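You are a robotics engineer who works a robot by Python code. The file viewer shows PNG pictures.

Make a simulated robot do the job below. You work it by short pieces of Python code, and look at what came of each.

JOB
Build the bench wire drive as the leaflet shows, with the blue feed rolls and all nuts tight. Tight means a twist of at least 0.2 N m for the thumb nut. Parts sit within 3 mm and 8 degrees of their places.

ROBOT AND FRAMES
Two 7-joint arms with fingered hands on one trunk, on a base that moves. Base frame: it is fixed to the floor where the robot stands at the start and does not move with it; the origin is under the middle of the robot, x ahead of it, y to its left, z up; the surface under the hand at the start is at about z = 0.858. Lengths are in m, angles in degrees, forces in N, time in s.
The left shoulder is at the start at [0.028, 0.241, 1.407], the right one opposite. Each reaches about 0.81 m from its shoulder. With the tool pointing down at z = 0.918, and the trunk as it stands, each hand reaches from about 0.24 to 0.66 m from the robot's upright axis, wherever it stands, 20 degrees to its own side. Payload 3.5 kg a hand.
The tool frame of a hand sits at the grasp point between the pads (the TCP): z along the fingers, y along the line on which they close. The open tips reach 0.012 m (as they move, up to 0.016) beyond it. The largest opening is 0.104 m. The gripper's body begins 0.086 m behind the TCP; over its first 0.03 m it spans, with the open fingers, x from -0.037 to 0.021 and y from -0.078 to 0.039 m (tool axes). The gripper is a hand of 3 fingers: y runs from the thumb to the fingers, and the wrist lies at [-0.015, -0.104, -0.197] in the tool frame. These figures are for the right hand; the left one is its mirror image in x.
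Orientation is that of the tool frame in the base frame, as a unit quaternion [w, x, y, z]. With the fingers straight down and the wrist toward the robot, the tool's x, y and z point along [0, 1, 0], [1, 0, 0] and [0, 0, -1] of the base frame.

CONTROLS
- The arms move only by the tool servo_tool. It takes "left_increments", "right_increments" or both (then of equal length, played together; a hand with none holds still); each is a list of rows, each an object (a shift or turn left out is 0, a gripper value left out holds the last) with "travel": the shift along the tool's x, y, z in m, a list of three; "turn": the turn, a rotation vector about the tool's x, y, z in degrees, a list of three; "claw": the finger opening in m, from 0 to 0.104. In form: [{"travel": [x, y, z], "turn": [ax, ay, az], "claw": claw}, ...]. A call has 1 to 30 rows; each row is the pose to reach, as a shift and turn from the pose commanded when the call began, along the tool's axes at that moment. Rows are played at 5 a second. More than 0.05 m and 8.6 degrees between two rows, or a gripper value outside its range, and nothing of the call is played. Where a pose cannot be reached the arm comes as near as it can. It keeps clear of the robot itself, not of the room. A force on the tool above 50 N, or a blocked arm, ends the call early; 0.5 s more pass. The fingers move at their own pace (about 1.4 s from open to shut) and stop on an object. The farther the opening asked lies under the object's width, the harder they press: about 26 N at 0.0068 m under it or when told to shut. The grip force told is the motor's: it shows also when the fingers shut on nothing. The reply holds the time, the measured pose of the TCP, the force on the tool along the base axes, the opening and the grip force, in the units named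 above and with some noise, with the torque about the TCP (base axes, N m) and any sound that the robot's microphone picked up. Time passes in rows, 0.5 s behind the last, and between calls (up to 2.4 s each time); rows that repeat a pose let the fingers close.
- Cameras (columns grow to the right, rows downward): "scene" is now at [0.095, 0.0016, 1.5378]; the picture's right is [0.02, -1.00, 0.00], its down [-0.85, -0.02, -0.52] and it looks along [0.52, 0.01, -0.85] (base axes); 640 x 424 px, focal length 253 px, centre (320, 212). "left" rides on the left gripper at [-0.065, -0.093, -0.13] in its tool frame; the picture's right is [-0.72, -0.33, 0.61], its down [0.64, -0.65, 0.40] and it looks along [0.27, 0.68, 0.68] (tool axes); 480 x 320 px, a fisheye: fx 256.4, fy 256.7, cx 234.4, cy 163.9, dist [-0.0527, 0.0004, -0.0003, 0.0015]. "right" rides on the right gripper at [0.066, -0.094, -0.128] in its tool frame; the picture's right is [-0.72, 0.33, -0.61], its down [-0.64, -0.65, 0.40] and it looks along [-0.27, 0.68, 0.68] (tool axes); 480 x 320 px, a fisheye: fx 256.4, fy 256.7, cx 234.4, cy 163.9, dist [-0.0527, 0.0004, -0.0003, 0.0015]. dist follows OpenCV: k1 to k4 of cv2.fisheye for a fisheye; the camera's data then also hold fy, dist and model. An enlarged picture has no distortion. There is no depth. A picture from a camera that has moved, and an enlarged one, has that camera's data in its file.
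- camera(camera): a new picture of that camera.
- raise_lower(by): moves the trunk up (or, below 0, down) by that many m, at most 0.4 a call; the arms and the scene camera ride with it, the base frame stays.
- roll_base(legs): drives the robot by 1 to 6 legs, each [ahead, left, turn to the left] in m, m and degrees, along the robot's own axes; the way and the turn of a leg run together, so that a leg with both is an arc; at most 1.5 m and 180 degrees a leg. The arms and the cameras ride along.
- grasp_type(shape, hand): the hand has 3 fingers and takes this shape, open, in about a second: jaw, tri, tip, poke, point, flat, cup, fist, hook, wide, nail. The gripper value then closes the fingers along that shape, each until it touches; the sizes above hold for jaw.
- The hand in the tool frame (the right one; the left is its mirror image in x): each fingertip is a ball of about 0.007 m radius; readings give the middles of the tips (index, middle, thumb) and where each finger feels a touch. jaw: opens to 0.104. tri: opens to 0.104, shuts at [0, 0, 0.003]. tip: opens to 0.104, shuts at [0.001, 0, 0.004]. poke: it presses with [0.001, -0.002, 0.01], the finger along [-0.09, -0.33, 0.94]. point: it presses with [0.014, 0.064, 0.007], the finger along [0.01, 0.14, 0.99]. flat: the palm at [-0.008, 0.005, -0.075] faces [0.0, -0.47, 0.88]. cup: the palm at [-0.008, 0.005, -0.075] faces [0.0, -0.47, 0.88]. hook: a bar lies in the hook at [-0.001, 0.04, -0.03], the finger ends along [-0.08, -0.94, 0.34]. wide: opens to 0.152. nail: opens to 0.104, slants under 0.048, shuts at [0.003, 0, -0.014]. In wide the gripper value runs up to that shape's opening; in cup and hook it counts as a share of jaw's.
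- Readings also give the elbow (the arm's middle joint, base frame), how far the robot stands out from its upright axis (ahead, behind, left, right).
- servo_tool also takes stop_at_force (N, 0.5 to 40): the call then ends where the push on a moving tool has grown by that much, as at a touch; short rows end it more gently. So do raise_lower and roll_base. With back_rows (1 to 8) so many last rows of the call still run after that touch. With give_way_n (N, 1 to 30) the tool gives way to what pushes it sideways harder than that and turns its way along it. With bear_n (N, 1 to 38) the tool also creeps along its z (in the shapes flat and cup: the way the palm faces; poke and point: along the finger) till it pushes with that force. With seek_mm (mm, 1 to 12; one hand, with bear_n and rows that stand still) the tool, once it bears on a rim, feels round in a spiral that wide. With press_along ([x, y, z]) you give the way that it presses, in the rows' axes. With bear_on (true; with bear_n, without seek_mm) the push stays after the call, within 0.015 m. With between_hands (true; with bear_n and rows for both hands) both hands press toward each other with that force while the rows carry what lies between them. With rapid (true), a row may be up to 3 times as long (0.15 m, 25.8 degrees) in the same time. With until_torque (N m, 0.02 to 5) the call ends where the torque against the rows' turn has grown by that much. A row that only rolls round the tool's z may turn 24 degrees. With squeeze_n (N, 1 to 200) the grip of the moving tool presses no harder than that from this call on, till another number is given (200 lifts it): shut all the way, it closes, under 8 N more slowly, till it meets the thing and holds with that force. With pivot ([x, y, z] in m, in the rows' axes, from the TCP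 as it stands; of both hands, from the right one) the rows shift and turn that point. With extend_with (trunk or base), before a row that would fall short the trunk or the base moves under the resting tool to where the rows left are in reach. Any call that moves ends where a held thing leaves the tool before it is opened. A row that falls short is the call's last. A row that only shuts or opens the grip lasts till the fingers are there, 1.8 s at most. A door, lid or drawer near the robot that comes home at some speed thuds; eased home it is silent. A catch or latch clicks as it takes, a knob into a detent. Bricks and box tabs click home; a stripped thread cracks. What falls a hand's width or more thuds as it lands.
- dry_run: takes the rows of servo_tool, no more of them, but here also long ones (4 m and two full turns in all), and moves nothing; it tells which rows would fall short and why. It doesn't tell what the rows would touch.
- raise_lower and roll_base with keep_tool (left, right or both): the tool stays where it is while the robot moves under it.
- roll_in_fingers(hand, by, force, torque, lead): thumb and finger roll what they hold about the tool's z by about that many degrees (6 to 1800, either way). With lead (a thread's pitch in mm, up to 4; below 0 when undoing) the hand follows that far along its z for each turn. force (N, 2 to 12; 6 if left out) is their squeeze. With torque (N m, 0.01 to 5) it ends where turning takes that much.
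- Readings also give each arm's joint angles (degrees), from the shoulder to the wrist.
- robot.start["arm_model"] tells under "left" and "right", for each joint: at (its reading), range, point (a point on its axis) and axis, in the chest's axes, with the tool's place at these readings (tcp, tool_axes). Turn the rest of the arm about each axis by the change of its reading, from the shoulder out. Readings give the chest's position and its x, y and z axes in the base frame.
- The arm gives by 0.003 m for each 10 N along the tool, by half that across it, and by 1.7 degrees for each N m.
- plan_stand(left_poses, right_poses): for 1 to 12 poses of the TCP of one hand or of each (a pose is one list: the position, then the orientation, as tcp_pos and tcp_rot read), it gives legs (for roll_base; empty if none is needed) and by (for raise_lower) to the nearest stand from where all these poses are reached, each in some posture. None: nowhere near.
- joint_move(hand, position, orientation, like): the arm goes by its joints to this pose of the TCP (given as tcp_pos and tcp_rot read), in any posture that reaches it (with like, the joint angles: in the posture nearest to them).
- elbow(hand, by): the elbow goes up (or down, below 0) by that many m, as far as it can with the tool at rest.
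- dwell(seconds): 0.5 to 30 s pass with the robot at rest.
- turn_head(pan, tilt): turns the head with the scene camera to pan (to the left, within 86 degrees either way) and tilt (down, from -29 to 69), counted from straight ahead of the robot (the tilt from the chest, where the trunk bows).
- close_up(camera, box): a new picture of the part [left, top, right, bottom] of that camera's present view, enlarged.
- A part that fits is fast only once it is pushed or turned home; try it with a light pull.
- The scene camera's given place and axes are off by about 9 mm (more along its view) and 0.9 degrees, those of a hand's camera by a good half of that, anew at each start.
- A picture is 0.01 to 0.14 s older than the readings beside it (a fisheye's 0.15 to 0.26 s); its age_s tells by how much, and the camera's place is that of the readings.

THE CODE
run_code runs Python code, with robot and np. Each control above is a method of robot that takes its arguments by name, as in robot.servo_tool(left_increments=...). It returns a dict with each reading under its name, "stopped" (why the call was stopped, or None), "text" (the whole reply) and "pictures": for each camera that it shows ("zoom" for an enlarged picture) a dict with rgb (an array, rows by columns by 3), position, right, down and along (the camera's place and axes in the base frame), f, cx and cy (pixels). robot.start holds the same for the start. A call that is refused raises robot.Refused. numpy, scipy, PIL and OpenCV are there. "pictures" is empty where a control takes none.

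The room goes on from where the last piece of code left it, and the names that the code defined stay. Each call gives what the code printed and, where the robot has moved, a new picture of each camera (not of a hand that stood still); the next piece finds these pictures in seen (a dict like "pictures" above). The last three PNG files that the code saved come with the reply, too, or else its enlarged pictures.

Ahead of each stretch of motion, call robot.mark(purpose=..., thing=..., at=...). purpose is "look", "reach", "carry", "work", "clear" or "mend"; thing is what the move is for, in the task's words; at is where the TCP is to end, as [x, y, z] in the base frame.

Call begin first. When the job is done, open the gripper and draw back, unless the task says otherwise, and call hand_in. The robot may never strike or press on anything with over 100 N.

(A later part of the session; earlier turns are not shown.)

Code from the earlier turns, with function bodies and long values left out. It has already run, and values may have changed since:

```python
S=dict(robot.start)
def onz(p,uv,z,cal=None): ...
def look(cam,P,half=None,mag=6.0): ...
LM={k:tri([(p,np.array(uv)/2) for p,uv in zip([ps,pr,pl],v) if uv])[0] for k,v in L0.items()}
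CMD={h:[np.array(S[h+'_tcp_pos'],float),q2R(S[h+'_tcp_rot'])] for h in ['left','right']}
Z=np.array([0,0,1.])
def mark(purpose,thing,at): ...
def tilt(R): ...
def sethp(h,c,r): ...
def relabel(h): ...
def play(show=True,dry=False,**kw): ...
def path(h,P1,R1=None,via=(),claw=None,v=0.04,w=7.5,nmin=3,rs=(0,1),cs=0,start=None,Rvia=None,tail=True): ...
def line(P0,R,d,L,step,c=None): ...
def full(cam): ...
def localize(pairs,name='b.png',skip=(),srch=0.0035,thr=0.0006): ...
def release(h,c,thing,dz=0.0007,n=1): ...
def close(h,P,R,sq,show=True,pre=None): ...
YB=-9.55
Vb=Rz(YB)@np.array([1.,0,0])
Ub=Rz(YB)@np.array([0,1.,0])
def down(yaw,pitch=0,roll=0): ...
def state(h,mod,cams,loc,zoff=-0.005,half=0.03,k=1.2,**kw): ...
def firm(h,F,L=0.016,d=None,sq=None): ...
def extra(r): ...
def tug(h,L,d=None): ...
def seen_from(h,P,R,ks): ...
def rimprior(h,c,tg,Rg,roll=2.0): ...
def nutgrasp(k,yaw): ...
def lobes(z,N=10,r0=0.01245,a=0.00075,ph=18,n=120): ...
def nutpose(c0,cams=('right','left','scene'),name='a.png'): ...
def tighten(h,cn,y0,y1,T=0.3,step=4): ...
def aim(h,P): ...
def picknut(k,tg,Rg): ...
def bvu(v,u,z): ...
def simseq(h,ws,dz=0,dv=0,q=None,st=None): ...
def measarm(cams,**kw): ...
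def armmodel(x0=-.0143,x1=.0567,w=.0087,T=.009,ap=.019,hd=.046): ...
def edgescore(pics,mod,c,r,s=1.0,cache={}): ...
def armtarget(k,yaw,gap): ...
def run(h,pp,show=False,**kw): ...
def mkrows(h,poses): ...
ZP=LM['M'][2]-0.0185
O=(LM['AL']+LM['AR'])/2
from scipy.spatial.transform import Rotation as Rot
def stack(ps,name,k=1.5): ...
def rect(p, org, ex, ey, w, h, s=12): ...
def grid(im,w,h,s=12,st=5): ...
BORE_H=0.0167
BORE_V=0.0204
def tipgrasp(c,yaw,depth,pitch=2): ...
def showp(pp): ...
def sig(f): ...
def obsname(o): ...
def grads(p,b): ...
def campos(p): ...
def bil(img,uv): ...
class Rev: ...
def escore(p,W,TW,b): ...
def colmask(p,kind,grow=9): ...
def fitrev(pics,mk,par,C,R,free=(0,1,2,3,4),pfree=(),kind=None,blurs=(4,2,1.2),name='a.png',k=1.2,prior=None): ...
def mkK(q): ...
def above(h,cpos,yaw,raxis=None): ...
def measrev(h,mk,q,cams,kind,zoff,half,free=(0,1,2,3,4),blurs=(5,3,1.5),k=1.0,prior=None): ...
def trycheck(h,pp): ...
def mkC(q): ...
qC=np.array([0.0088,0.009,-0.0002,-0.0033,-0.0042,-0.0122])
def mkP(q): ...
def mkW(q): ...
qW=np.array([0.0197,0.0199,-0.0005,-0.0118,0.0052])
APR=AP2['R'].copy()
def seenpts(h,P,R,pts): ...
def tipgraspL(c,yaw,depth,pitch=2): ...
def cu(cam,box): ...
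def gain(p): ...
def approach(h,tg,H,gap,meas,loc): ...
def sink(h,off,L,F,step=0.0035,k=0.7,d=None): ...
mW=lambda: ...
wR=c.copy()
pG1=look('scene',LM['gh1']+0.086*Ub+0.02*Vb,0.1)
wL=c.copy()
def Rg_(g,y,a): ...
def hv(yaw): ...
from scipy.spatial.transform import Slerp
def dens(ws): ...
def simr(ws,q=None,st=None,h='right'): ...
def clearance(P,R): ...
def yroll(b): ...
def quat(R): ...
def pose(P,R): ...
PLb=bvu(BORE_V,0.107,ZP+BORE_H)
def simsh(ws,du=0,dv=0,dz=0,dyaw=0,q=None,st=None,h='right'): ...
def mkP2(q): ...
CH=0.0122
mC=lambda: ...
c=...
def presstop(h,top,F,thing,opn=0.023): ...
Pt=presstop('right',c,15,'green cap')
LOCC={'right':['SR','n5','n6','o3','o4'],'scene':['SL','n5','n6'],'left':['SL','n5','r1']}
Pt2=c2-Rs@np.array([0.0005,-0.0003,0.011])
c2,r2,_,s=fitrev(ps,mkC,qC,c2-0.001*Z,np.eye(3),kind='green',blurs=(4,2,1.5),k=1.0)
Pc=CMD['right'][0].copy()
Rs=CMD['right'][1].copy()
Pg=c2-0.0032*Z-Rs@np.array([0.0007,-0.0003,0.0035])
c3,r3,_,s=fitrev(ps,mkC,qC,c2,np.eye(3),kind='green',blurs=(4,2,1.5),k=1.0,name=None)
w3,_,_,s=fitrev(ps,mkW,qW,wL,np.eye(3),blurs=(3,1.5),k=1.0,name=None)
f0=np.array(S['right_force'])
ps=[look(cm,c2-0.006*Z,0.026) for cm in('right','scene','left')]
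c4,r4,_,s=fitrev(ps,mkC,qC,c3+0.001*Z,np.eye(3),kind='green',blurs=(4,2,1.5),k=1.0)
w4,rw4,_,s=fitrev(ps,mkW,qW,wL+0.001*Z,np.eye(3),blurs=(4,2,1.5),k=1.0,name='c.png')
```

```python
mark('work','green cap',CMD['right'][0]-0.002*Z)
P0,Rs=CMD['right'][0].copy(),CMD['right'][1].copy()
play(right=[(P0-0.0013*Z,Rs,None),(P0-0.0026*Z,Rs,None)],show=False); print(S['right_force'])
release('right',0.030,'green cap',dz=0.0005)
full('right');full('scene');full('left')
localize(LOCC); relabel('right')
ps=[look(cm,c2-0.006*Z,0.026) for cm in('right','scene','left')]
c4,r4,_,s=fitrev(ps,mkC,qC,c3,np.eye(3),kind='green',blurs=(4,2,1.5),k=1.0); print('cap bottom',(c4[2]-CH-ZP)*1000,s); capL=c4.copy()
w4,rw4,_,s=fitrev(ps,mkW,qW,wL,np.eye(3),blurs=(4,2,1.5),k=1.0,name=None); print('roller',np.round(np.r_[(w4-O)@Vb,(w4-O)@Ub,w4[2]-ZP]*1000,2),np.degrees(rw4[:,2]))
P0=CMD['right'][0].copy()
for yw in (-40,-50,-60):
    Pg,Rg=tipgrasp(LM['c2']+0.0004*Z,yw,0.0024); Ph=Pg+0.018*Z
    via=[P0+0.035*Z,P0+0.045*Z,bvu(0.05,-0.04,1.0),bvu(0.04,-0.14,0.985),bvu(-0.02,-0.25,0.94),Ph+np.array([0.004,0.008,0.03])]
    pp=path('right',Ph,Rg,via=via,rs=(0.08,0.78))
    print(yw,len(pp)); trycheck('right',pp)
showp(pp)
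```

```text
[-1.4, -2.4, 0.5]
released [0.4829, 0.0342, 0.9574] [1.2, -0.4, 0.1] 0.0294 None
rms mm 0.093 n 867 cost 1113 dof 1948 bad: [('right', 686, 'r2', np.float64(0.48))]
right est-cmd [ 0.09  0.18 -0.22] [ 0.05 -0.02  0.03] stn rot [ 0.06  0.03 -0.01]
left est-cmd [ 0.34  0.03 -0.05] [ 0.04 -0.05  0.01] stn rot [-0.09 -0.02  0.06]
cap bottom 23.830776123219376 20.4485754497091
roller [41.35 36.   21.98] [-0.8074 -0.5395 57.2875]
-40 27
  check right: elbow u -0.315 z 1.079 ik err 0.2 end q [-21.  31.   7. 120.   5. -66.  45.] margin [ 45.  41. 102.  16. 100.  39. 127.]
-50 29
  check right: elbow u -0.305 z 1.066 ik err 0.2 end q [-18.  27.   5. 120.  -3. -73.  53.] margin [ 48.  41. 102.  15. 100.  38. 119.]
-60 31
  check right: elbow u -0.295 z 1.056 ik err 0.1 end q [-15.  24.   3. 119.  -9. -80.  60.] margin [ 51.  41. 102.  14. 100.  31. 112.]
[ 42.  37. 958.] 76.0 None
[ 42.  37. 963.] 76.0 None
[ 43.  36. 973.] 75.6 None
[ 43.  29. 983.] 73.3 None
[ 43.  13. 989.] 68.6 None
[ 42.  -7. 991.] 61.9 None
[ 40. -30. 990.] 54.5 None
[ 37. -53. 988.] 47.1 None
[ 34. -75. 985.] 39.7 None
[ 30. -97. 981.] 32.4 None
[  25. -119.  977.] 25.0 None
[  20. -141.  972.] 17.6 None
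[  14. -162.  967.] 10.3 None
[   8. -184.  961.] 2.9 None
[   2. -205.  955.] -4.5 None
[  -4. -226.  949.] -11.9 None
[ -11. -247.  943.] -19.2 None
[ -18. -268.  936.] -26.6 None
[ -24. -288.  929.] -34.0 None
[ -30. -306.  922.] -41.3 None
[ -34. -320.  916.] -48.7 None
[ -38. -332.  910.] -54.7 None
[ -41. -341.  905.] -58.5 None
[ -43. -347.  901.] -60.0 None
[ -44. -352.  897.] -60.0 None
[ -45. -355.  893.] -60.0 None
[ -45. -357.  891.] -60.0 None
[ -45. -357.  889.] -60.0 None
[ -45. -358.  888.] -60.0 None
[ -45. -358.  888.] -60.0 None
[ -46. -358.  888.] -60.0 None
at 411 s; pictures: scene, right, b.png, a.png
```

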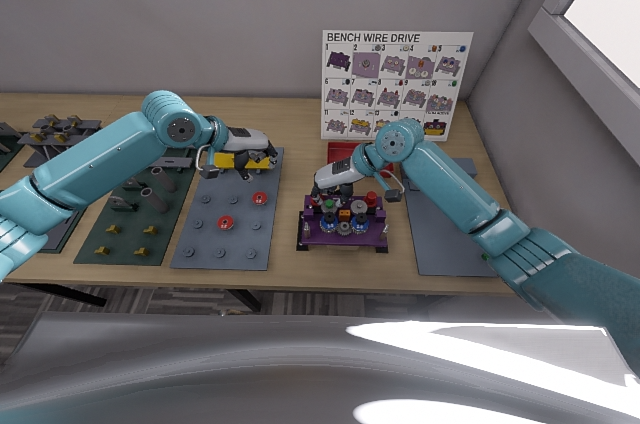

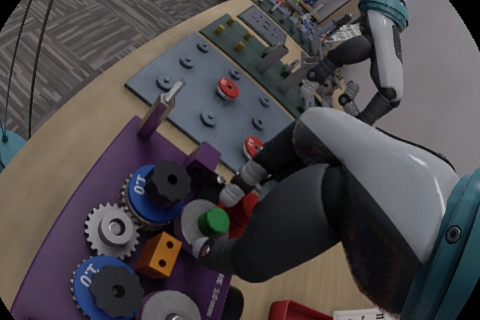

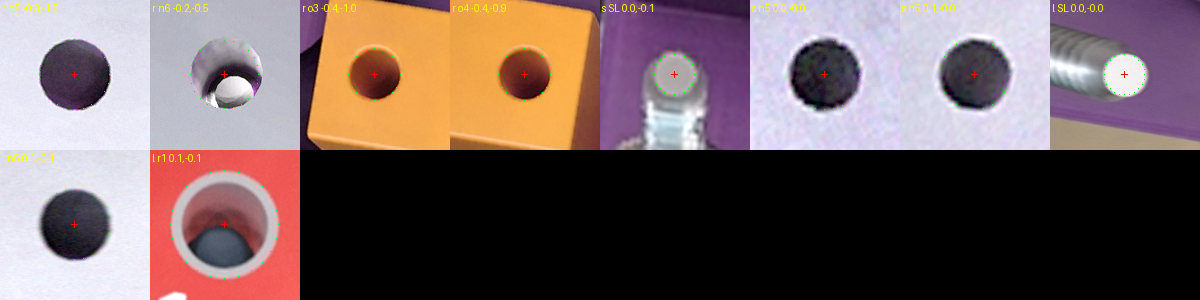

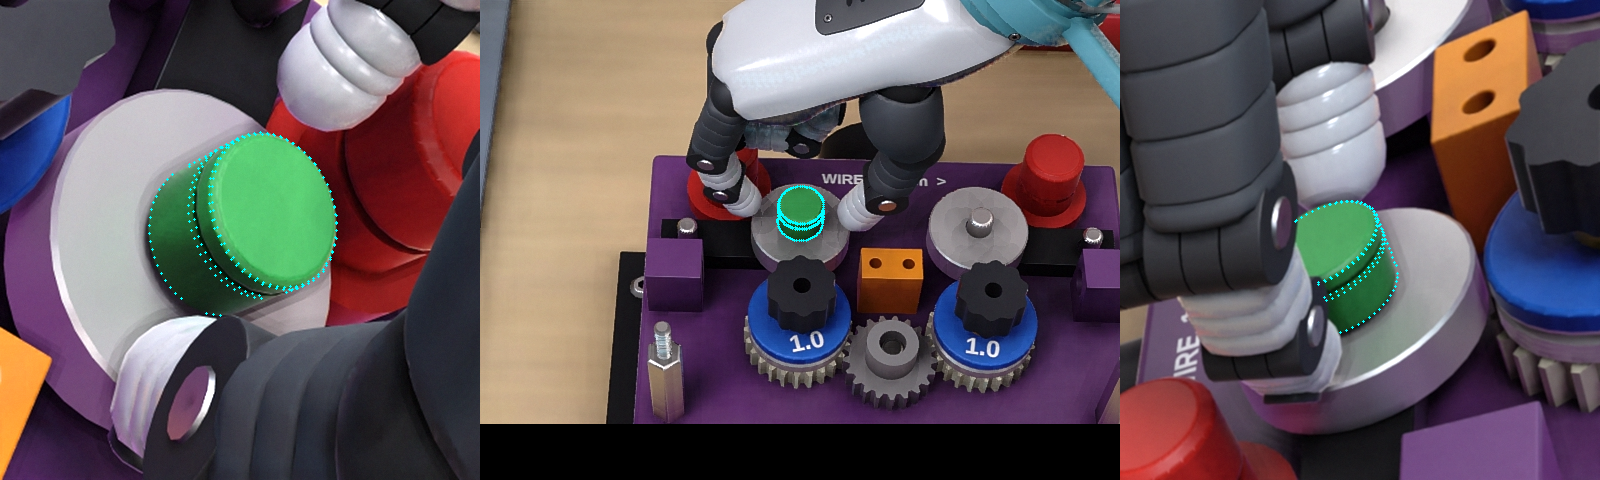

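```python
pG=pG1
g2=onz(pG,(783-640,238),LM['gh1'][2]); g1=onz(pG,(1122-640,245),LM['gh1'][2]); print(g1,g2,LM['gh1'],np.linalg.norm(g1-g2),np.degrees(np.arctan2(*(g2-g1)[[1,0]]))-90)
GC=(g1+g2)/2+0.02*Vb+0.012*Z; print('guard fin ~',np.round(np.r_[(GC-O)@Vb,(GC-O)@Ub,GC[2]],3))
PRb=bvu(BORE_V,-0.107,ZP+BORE_H)
def seqs(du,dv,dz):
    out=[]
    def T(nm,ws,h='right',q=None,st=None):
        d=simsh(ws,du,dv,dz,0,q=q,st=st,h=h)
        out.append('%s m%.0f(j%d)%s eu%.0f'%(nm,d['mg'].min(),d['mg'].argmin()+1,' X%.0f'%(d['err']*1000) if d['err']>0.001 else '',d['eu']*1000))
        B=np.array([0.062,0.120,0]);return d['q'],(ws[-1][0]-du*Ub-dv*Vb-dz*Z,ws[-1][1])
    q,st=T('c2',[(bvu(0.04,-0.14,0.985),down(20,2)),(LM['c2']+0.03*Z,down(-30,2)),(LM['c2'],down(-30,2))])
    q,st=T('capR',[(bvu(0.04,-0.14,0.985),down(20,2)),(APR+0.02*Z,down(70,2)),(APR,down(70,2))],q=q,st=st)
    Rp=Rg_(-Z,hv(-15),30);Pp=LM['z2']-0.005*Z
    q,st=T('z2',[(APR+0.04*Z,down(60,2)),(Pp+0.03*Z,Rp),(Pp,Rp),(Pp+0.045*Z,Rp)],q=q,st=st)
    R=Rg_(Ub,Vb,30)
    q,st=T('insR',[(PRb-0.04*Ub,R),(PRb,R),(PRb-0.03*Ub,R)],q=q,st=st)
    Rp=Rg_(-Z,hv(-50),-55);Pp=LM['z1']-0.005*Z
    q,st=T('z1',[(Pp+0.03*Z,Rp),(Pp,Rp),(Pp+0.05*Z,Rp)],q=q,st=st)
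    R=Rg_(-Ub,Vb,-55);mid=Slerp([0,1],Rot.from_matrix([Rp,R]))(0.6).as_matrix()
    q,st=T('insL',[(bvu(0.09,0.0,1.0),mid),(PLb+0.042*Ub+0.03*Z,R),(PLb+0.04*Ub,R),(PLb,R)],q=q,st=st)
    q,st=T('n2',[(bvu(0.05,0.1,1.03),down(0,2)),(bvu(0.05,-0.15,1.02),down(0,2)),(LM['n2']+0.03*Z,down(-15,2)),(LM['n2'],down(-15,2))],q=q,st=st)
    q,st=T('SL',[(bvu(0.0,-0.15,1.02),down(30,2)),(LM['SL']+0.035*Z,down(60,2)),(LM['SL'],down(60,2)),(LM['SL'],down(-10,2))],q=q,st=st)
    q,st=T('n4',[(LM['SL']+0.04*Z,down(-10,2)),(bvu(0.05,-0.15,1.02),down(0,2)),(LM['n4']+0.03*Z,down(-15,2)),(LM['n4'],down(-15,2))],q=q,st=st)
    q,st=T('SR',[(bvu(0.0,-0.15,1.02),down(30,2)),(LM['SR']+0.035*Z,down(60,2)),(LM['SR'],down(60,2)),(LM['SR'],down(-10,2))],q=q,st=st)
    q,st=T('Gp',[(GC+0.03*Z,down(YB,2)),(GC,down(YB,2))],h='left')
    q,st=T('Gput',[(GC+0.12*Z,down(YB,2)),(bvu(-0.012,0,1.015),down(YB,2)),(bvu(-0.012,0,0.982),down(YB,2))],h='left',q=q,st=st)
    print(du,dv,dz,' | '.join(out))
for du,dv,dz in ((0,0,0),(0.10,0,0.08),(0.12,0,0.06),(0.12,0,0.08),(0.15,0,0.08),(0.12,0.02,0.08),(0.15,0,0.04)): seqs(du,dv,dz)
print([l for l in S['text'].split('\n') if 'stand' in l or 'ahead' in l]); print([ (k,S[k]) for k in S if 'stand' in k or 'out' in k or 'base' in k])
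```

```text
[0.6944 0.1835 0.875 ] [0.7226 0.3536 0.875 ] [0.6941 0.1836 0.875 ] 0.17243011833244903 -9.421022586680763
guard fin ~ [0.246 0.306 0.887]
0 0 0 c2 m18(j4) eu-391 | capR m20(j4) eu-388 | z2 m38(j4) eu-338 | insR m43(j4) eu-346 | z1 m32(j2) eu-311 | insL m0(j2) X63 eu-225 | n2 m7(j6) eu-467 | SL m7(j6) eu-468 | n4 m0(j6) eu-442 | SR m7(j4) eu-459 | Gp m46(j4) eu390 | Gput m5(j6) eu270
0.1 0 0.08 c2 m37(j4) eu-306 | capR m38(j4) eu-306 | z2 m13(j4) X13 eu-274 | insR m44(j2) eu-247 | z1 m12(j4) X11 eu-211 | insL m3(j2) eu-211 | n2 m13(j2) eu-244 | SL m17(j2) eu-288 | n4 m15(j2) eu-226 | SR m16(j4) eu-269 | Gp m15(j4) X5 eu367 | Gput m8(j2) eu285
0.12 0 0.06 c2 m35(j4) eu-300 | capR m36(j4) eu-300 | z2 m11(j4) X8 eu-267 | insR m47(j4) eu-243 | z1 m9(j4) X7 eu-206 | insL m9(j2) eu-195 | n2 m18(j2) eu-236 | SL m19(j4) eu-278 | n4 m13(j4) eu-217 | SR m13(j4) eu-256 | Gp m21(j4) eu388 | Gput m3(j2) eu283
0.12 0 0.08 c2 m38(j4) eu-294 | capR m39(j4) eu-294 | z2 m15(j4) X17 eu-262 | insR m40(j4) eu-233 | z1 m13(j4) X16 eu-199 | insL m9(j2) eu-207 | n2 m19(j2) eu-255 | SL m22(j4) eu-302 | n4 m16(j4) eu-227 | SR m16(j4) eu-276 | Gp m14(j4) X7 eu373 | Gput m3(j2) eu283
0.15 0 0.08 c2 m39(j4) eu-274 | capR m43(j4) eu-274 | z2 m10(j4) X23 eu-242 | insR m32(j4) eu-202 | z1 m11(j4) X24 eu-174 | insL m16(j6) eu-206 | n2 m23(j6) eu-264 | SL m20(j4) eu-308 | n4 m14(j4) eu-228 | SR m17(j4) eu-276 | Gp m17(j4) X12 eu396 | Gput m0(j2) X32 eu299
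0.12 0.02 0.08 c2 m34(j4) eu-299 | capR m36(j4) eu-300 | z2 m15(j4) X4 eu-272 | insR m38(j2) eu-204 | z1 m8(j4) X7 eu-186 | insL m1(j2) eu-169 | n2 m8(j2) eu-191 | SL m7(j2) eu-222 | n4 m5(j2) eu-187 | SR m13(j4) eu-212 | Gp m25(j2) eu402 | Gput m3(j2) eu283
0.15 0 0.04 c2 m35(j4) eu-286 | capR m37(j4) eu-286 | z2 m9(j4) X7 eu-251 | insR m44(j6) eu-228 | z1 m11(j4) X6 eu-192 | insL m11(j6) eu-183 | n2 m18(j6) eu-235 | SL m13(j4) eu-275 | n4 m8(j4) eu-210 | SR m11(j4) eu-250 | Gp m22(j2) eu415 | Gput m1(j2) X32 eu302
['stands out: [0.528, 0.24, 0.504, 0.386]']
[('stands out', [0.528, 0.24, 0.504, 0.386]), ("left joints allow a turn about the tool's z of", [160.0, -100.0]), ("right joints allow a turn about the tool's z of", [100.0, -140.0])]
at 411 s; pictures: none, as the robot has not moved
```

```python
for yw,rs in ((-50,(0.05,0.65)),(-55,(0.05,0.7)),(-58,(0.05,0.7))):
    Pg,Rg=tipgrasp(LM['c2']+0.0004*Z,yw,0.0024); Ph=Pg+0.018*Z
    via=[P0+0.035*Z,P0+0.045*Z,bvu(0.055,-0.04,1.0),bvu(0.045,-0.14,0.985),bvu(-0.02,-0.25,0.94),Ph+np.array([0.004,0.008,0.03])]
    pp=path('right',Ph,Rg,via=via,rs=rs,w=8.3)
    print(yw,len(pp)); trycheck('right',pp+[(Pg,Rg,None)])
showp(pp)
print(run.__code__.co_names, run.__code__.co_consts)
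```

```text
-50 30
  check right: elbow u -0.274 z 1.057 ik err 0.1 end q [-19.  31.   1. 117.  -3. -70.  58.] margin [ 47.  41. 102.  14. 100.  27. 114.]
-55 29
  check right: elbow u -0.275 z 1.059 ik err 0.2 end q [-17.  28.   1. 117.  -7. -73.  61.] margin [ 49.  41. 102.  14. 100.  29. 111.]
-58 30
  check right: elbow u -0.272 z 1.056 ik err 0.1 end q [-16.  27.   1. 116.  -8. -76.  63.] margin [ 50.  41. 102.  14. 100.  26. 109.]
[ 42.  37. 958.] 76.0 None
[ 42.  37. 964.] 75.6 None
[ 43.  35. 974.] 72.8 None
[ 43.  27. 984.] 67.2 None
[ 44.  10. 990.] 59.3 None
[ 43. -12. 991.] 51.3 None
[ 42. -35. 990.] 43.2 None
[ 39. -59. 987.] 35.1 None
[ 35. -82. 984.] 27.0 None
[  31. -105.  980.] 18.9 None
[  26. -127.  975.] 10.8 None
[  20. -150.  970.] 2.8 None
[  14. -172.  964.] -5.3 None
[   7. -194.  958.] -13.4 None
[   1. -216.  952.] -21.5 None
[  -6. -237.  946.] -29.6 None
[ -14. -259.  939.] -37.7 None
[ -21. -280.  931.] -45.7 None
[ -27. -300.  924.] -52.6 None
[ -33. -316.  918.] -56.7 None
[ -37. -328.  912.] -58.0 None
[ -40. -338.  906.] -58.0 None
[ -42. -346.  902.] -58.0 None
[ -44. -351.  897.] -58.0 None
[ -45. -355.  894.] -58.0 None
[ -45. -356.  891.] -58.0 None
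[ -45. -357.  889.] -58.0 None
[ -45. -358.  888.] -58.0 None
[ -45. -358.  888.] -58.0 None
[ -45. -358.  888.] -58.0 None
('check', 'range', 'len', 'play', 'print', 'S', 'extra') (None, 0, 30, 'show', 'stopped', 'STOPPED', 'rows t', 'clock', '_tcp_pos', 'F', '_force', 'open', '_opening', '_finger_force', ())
at 411 s; pictures: none, as the robot has not moved
```

```python
Pg,Rg=tipgrasp(LM['c2']+0.0004*Z,-50,0.0024); Ph=Pg+0.018*Z
via=[P0+0.035*Z,P0+0.045*Z,bvu(0.055,-0.04,1.0),bvu(0.045,-0.14,0.985),bvu(-0.02,-0.25,0.94),Ph+np.array([0.004,0.008,0.03])]
pp=path('right',Ph,Rg,via=via,rs=(0.06,0.67),w=8.3)
print(len(pp),min(clearance(P,R)[0] for P,R,_ in pp))
mark('reach','green cap',Pg)
run('right',pp)
full('right');full('scene')
```

```text
30 (np.float64(0.007910979780421865), 'kL')
  check right: elbow u -0.275 z 1.060 ik err 0.1 end q [-19.  31.   3. 120.  -2. -73.  57.] margin [ 47.  41. 102.  14. 100.  29. 115.]
right 30 rows t 417.3 [0.3331, -0.3421, 0.8913] F [0.0, -0.8, -0.6] open 0.0296 0.2 []
at 417 s; pictures: scene, right
```

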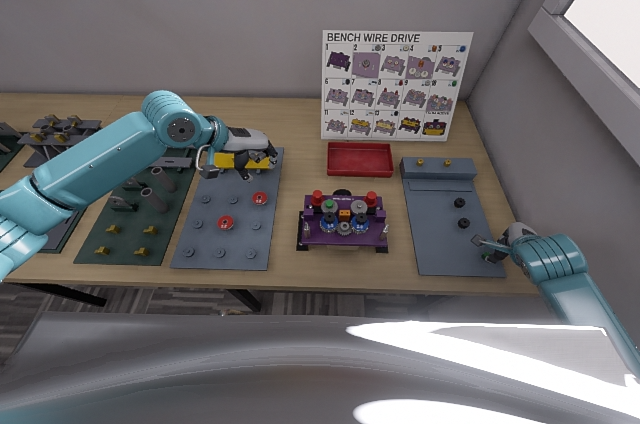

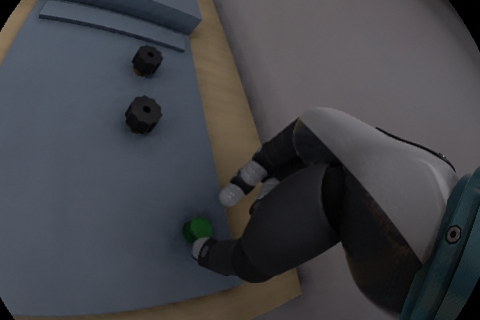

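```python
localize({'right':['n2','n4'],'scene':['SL','SR','n5','n6','n2','n4'],'left':['SL','n5','n6','r1','o3']}); relabel('right')
pc=[look('right',LM['c2']-0.005*Z,0.014),look('scene',LM['c2']-0.005*Z,0.014)]
cc,_,_,s=fitrev(pc,mkC,qC,LM['c2']+0.0004*Z,np.eye(3),free=(0,1),kind='green',blurs=(4,2,1.2),name='c.png',k=1.0)
print((cc-LM['c2'])*1000,s)
pp_=[look(cm,APR-0.006*Z,0.024) for cm in('left','scene')]
c_,_,q,s=fitrev(pp_,mkP2,[0.0048],np.r_[APR[:2],ZP+0.029],np.eye(3),free=(0,1),name=None,k=1.0,blurs=(3,2,1.2)); print('pin',(c_-APR)*1000)
APR[:2]=(APR[:2]+c_[:2])/2
Pg,Rg=tipgrasp(cc,-50,0.0024)
run('right',path('right',Pg,Rg,v=0.006,nmin=5))
localize({'right':['n2','n4']}); relabel('right'); print((Pg-CMD['right'][0])*1000,S.get('right_touch'))
close('right',Pg,Rg,18)
localize({'right':['n2','n4']}); relabel('right')
pc=[look('right',cc-0.005*Z,0.014),look('scene',cc-0.005*Z,0.014)]
c,r,_,s=fitrev(pc,mkC,qC,cc,np.eye(3),free=(0,1,3,4),kind='green',blurs=(4,2,1.2),k=1.0)
print((c-cc)*1000,tilt(r),s); sethp('right',c,r)
```

```text
rms mm 0.093 n 880 cost 1123 dof 1977 bad: [('right', 686, 'r2', np.float64(0.48))]
right est-cmd [ 1.71 -1.4   2.06] [-0.31  0.17  0.17] stn rot [ 0.02 -0.02 -0.01]
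left est-cmd [ 0.43  0.01 -0.04] [ 0.02 -0.05 -0.03] stn rot [-0.06 -0.01  0.07]
[ 0.6779 -0.2868  0.4   ] 9.47497731922259
pin [ 0.122   0.0786 -0.8   ]
  check right: elbow u -0.271 z 1.075 ik err 0.1 end q [-19.  30.   2. 117.  -3. -70.  58.] margin [ 47.  53. 145.  24. 161.  42. 114.]
right 6 rows t 418.6 [0.3302, -0.3408, 0.8718] F [0.0, -0.2, 0.0] open 0.0296 0.1 []
rms mm 0.093 n 882 cost 1139 dof 1984 bad: [('right', 686, 'r2', np.float64(0.48))]
right est-cmd [-0.31 -0.56  0.86] [ 0.13 -0.05  0.08] stn rot [-0.01  0.1   0.03]
[ 0.3134  0.5619 -0.8579] None
grip 0.0139 8.3 F [0.1, -0.5, 0.2] tips [[0.0009, 0.0137, 0.0041], [-0.0096, -0.0042, -0.0541], [-0.0006, -0.0141, 0.0032]] touch [[0.0023, 0.0097, 0.0037], None, [0.0013, -0.0077, 0.0034]] None
rms mm 0.093 n 884 cost 1150 dof 1991 bad: [('right', 686, 'r2', np.float64(0.48))]
right est-cmd [-1.01  0.82 -0.33] [0.06 0.03 0.12] stn rot [-0.08  0.01 -0.02]
[1.0212 0.2082 0.    ] (np.float64(0.54), np.float64(-1.63)) 6.568262658163198
in hand [1.86 1.57 0.83] tilt (np.float64(3.53), np.float64(-0.62))
at 420 s; pictures: scene, right, c.png, b.png, a.png
```

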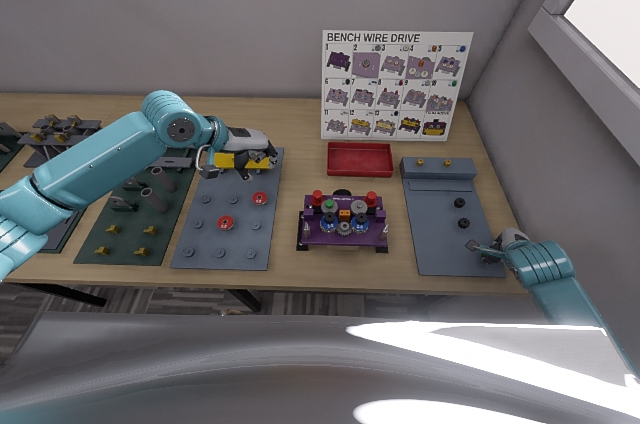

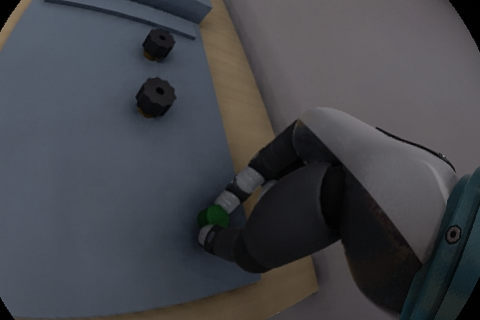

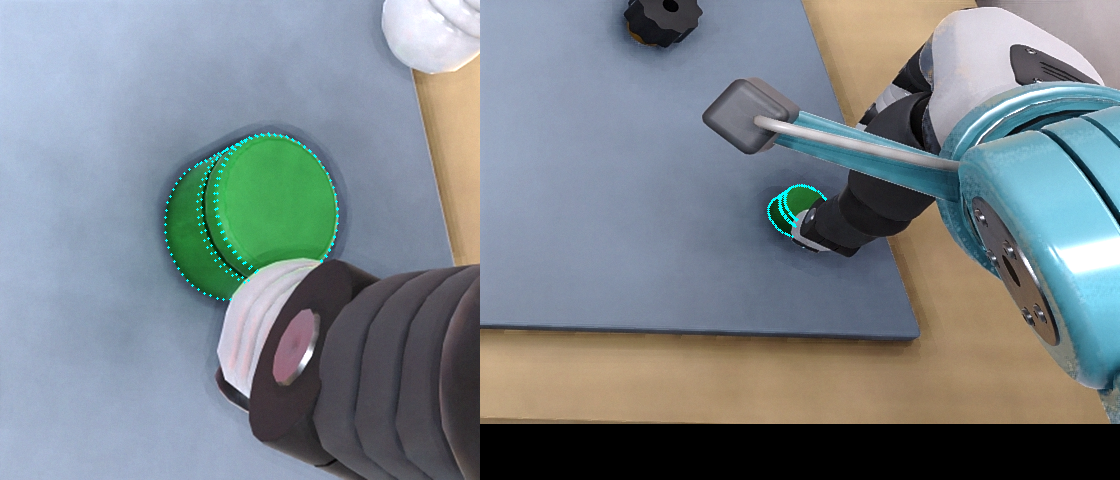

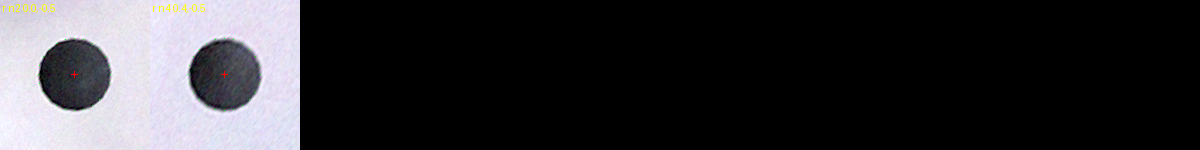

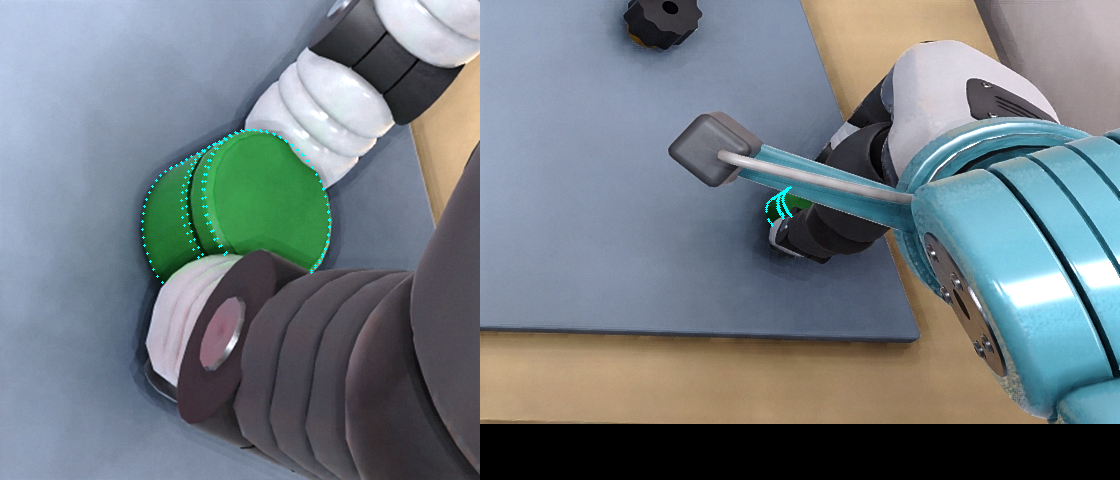

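```python
(P1,R1),rT=above('right',APR+(CH+0.004)*Z,68)
P0=CMD['right'][0].copy();R0_=CMD['right'][1].copy()
via=[P0+0.035*Z,P0+0.055*Z+0.01*Ub,bvu(0.03,-0.2,0.985),bvu(0.055,-0.09,1.0),P1+0.03*Z]
pp=[(P0+0.002*Z,R0_,None)]+path('right',P1,R1,via=via,rs=(0.3,0.95),start=(P0+0.002*Z,R0_),w=8.3)
showp(pp); ok=trycheck('right',pp); print(len(pp),min(clearance(P,R)[0] for P,R,_ in pp))
```

```text
[ -46. -357.  872.] -49.9 None
[ -46. -357.  874.] -49.9 None
[ -46. -357.  879.] -49.9 None
[ -45. -355.  888.] -49.9 None
[ -42. -348.  898.] -49.9 None
[ -38. -337.  909.] -49.9 None
[ -31. -322.  920.] -49.9 None
[ -24. -305.  929.] -49.9 None
[ -17. -287.  938.] -49.9 None
[ -10. -269.  945.] -49.7 None
[  -3. -250.  952.] -47.0 None
[   3. -232.  959.] -41.1 None
[  10. -213.  964.] -32.9 None
[  16. -194.  970.] -24.7 None
[  22. -174.  975.] -16.4 None
[  27. -155.  979.] -8.2 None
[  32. -135.  983.] 0.0 None
[  37. -115.  986.] 8.3 None
[ 40. -95. 987.] 16.5 None
[ 43. -78. 988.] 24.8 None
[ 44. -64. 986.] 33.0 None
[ 44. -53. 984.] 41.3 None
[ 44. -46. 980.] 49.5 None
[ 44. -41. 976.] 57.8 None
[ 44. -38. 972.] 64.3 None
[ 43. -38. 969.] 67.6 None
[ 43. -37. 967.] 68.0 None
[ 43. -37. 966.] 68.0 None
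[ 43. -37. 966.] 68.0 None
[ 43. -37. 966.] 68.0 None
  check right: elbow u -0.269 z 1.047 ik err 0.2 end q [ 34.  29. -39. 100.  66. -72. -37.] margin [ 47.  46. 108.  15.  98.  19. 115.]
30 (np.float64(0.012475805616615172), 'kR')
at 420 s; pictures: none, as the robot has not moved
```

```python
mark('carry','green cap',P1)
run('right',pp)
print(S['right_fingertips'],S.get('right_touch'))
LOCC2={'right':['SL','SR','n5','n6','o3','o4'],'scene':['SL','n5','n6'],'left':['SL','n5','r1']}
localize(LOCC2); relabel('right')
c,r,ps=mC()
print('bottom off',np.round((c-CH*r[:,2]-APR)*1000,2))
```

```text
check right: elbow u -0.269 z 1.047 ik err 0.2 end q [ 34.  29. -39. 100.  66. -72. -37.] margin [ 47.  46. 108.  15.  98.  19. 115.]
right 30 rows t 426.7 [0.4736, -0.0396, 0.9661] F [-0.3, 0.4, -0.5] open 0.0127 8.3 []
[[0.0009, 0.0137, 0.0041], [-0.0092, -0.003, -0.0594], [-0.0006, -0.0141, 0.0032]] [[0.0026, 0.009, 0.0038], None, [0.0005, -0.0076, 0.0032]]
rms mm 0.093 n 896 cost 1167 dof 2021 bad: [('right', 686, 'r2', np.float64(0.48))]
right est-cmd [ 0.91 -0.67 -0.65] [-0.12  0.03 -0.25] stn rot [0.   0.06 0.02]
left est-cmd [ 0.36  0.03 -0.12] [ 0.02 -0.06  0.  ] stn rot [-0.08 -0.03  0.05]
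part [ 0.4706 -0.0383  0.9653] moved [-1.11 -0.36  0.64] axis [-0.43 -0.87 57.29] score 18.32
in hand [2.75 0.86 0.14] tilt (np.float64(2.44), np.float64(-0.57))
bottom off [-0.1  -0.84  3.98]
at 427 s; pictures: scene, right, b.png, a.png
```

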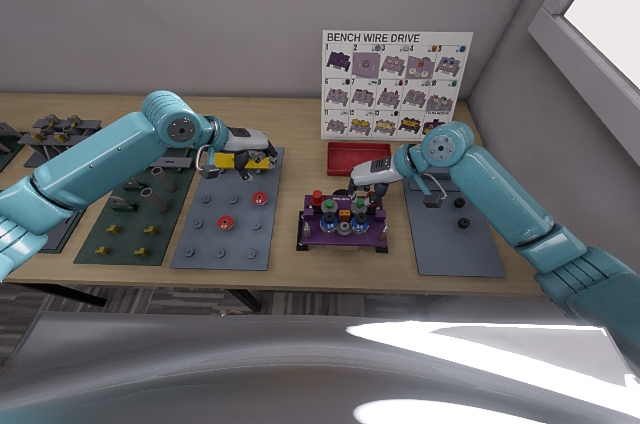

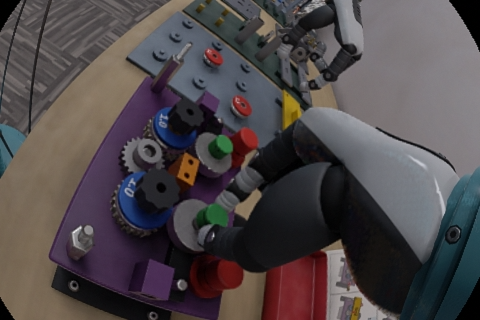

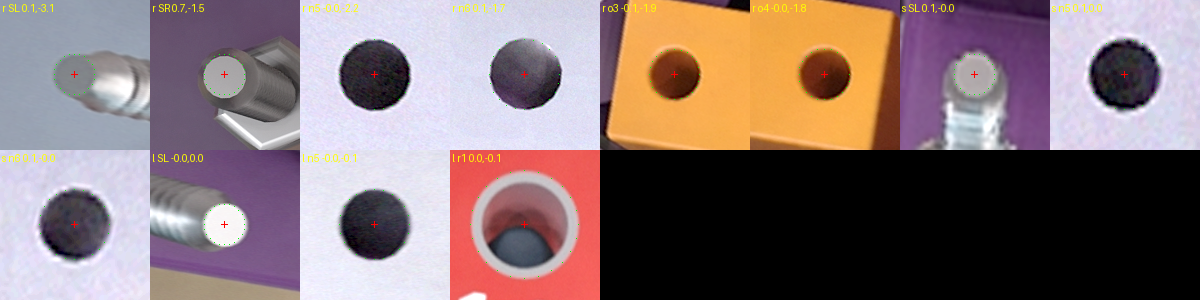

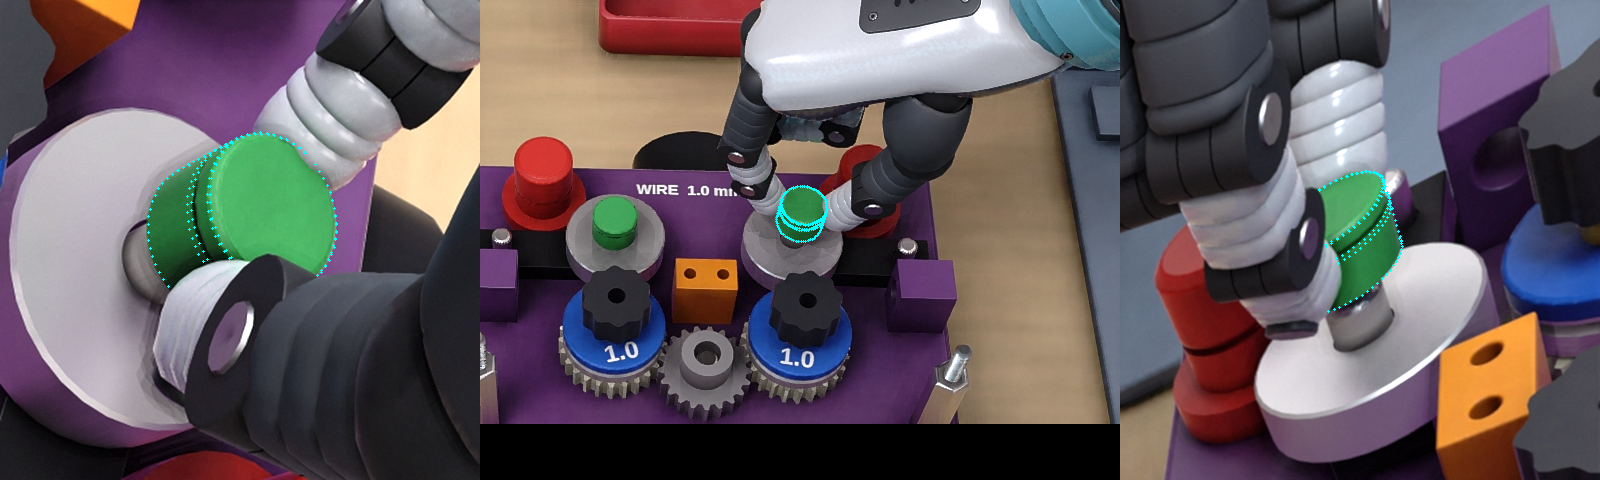

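```python
mark('carry','green cap',CMD['right'][0]-0.010*Z)
c,r,off=approach('right',APR,CH,0.0015,mC,LOCC2)
if np.linalg.norm(off[:2])<0.0013:
    sink('right',off,off[2]+0.006+0.007,6,step=0.003,k=0.85)
    localize(LOCC2); relabel('right'); c,r,ps=mC()
    print('off',np.round((c-CH*r[:,2]-APR)*1000,2),'bottom above plate',(c[2]-CH-ZP)*1000,S.get('right_touch'),S['right_finger_force'])
```

```text
check right: elbow u -0.241 z 1.105 ik err 0.0 end q [ 34.  28. -40.  99.  64. -72. -37.] margin [100.  51. 107.  44.  99.  43. 135.]
right 3 rows t 427.5 [0.4741, -0.0377, 0.9635] F [-0.6, 0.3, -0.3] open 0.0127 8.1 []
rms mm 0.093 n 908 cost 1186 dof 2048 bad: [('right', 686, 'r2', np.float64(0.48))]
right est-cmd [0.69 0.06 0.73] [ 0.35 -0.38 -0.02] stn rot [0.04 0.08 0.02]
left est-cmd [ 0.39  0.07 -0.07] [ 0.04 -0.06  0.  ] stn rot [-0.09 -0.03  0.06]
part [ 0.4712 -0.0373  0.9639] moved [-0.2  -0.05  0.37] axis [-0.74 -0.79 57.29] score 16.59
in hand [ 2.9   0.76 -0.23] tilt (np.float64(1.9), np.float64(-0.4))
bottom off [0.66 0.18 2.6 ] [-0.6, 0.3, -0.3]
stopped in row 7 (right hand): the force on the tool changed by as much as was asked; the commanded pose now lies on the row's line, as far along as the tool got [] [0.1, -0.8, 0.6]
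rms mm 0.092 n 920 cost 1200 dof 2075 bad: [('right', 686, 'r2', np.float64(0.48))]
right est-cmd [ 0.74 -0.95 -1.42] [ 0.2  -0.06  0.1 ] stn rot [-0.03 -0.   -0.03]
left est-cmd [ 0.56  0.1  -0.39] [ 0.03 -0.05  0.04] stn rot [-0.11 -0.04  0.03]
part [ 0.4703 -0.0373  0.9553] moved [-0.91  0.34  1.38] axis [-0.4   1.43 57.28] score 18.89
in hand [ 3.85  0.8  -1.62] tilt (np.float64(3.99), np.float64(0.17))
off [-0.33 -0.35 -5.98] bottom above plate 23.81363732155195 [[0.0021, 0.0086, 0.0035], None, [0.0019, -0.0084, 0.0029]] 13.1
at 429 s; pictures: scene, right, b.png, a.png
```

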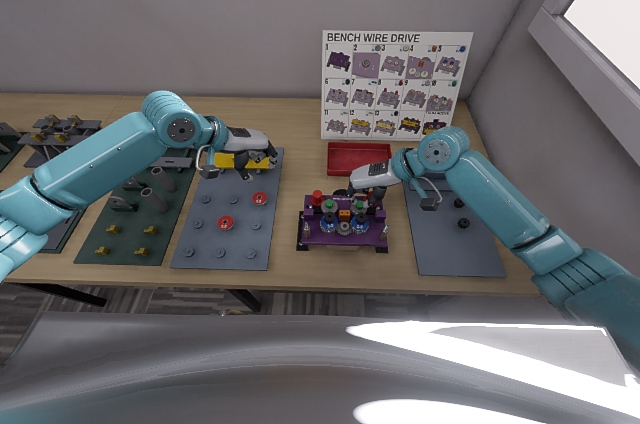

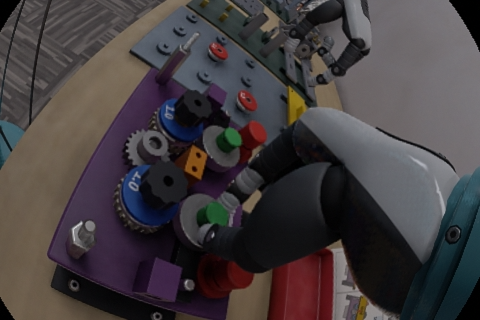

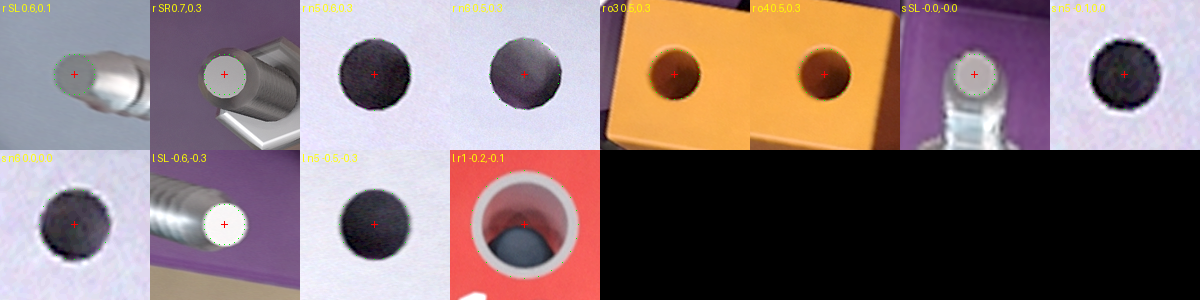

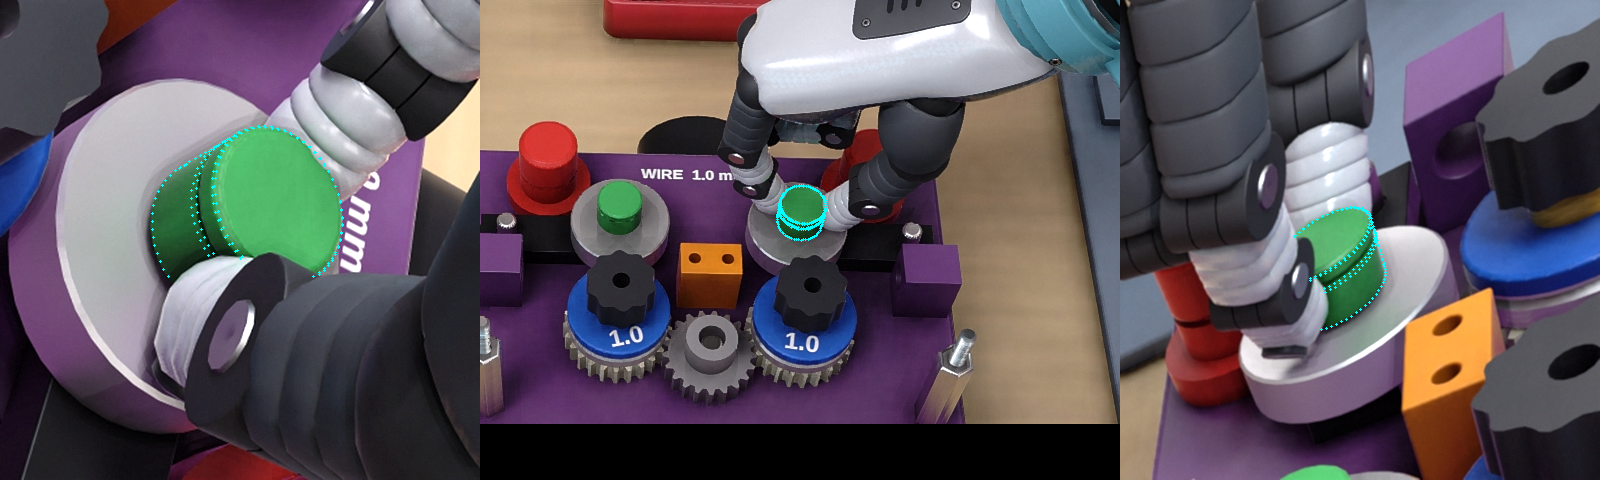

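```python
c3=c.copy()
ps=[look(cm,c3-0.008*Z,0.026) for cm in('right','scene','left')]
w3,_,_,s=fitrev(ps,mkW,qW,wR,np.eye(3),blurs=(3,1.5),k=1.0,name=None); print('roller',np.round(np.r_[(w3-O)@Vb,(w3-O)@Ub,w3[2]-ZP]*1000,2))
mark('work','green cap',CMD['right'][0]+0.0025*Z)
tug('right',0.0027)
localize(LOCC2); relabel('right')
ps=[look(cm,c3-0.008*Z,0.026) for cm in('right','scene','left')]
c4,r4,_,s=fitrev(ps,mkC,qC,c3+0.001*Z,np.eye(3),kind='green',blurs=(4,2,1.5),k=1.0); print('cap bottom',(c4[2]-CH-ZP)*1000,s)
w4,rw4,_,s=fitrev(ps,mkW,qW,w3+0.0006*Z,np.eye(3),blurs=(4,2,1.5),k=1.0,name='c.png'); print('roller top',(w4[2]-ZP)*1000,np.degrees(rw4[:,2]),S['right_force'])
```

```text
roller [ 41.75 -35.25  21.83]
pull moved [ 1.1 -0.6  1.3] [0.36, 0.14, -0.31] []
rms mm 0.092 n 932 cost 1210 dof 2102 bad: [('right', 686, 'r2', np.float64(0.48))]
right est-cmd [-0.16 -0.04 -0.61] [ 0.01 -0.06  0.02] stn rot [-0.01  0.07  0.08]
left est-cmd [ 0.43  0.02 -0.04] [ 0.02 -0.05  0.01] stn rot [-0.08 -0.03  0.05]
cap bottom 25.50883879954724 19.66017982463321
roller top 21.90208449008646 [-1.2575  0.652  57.2783] [-0.3, 0.2, 0.0]
at 430 s; pictures: scene, b.png, a.png, c.png
```

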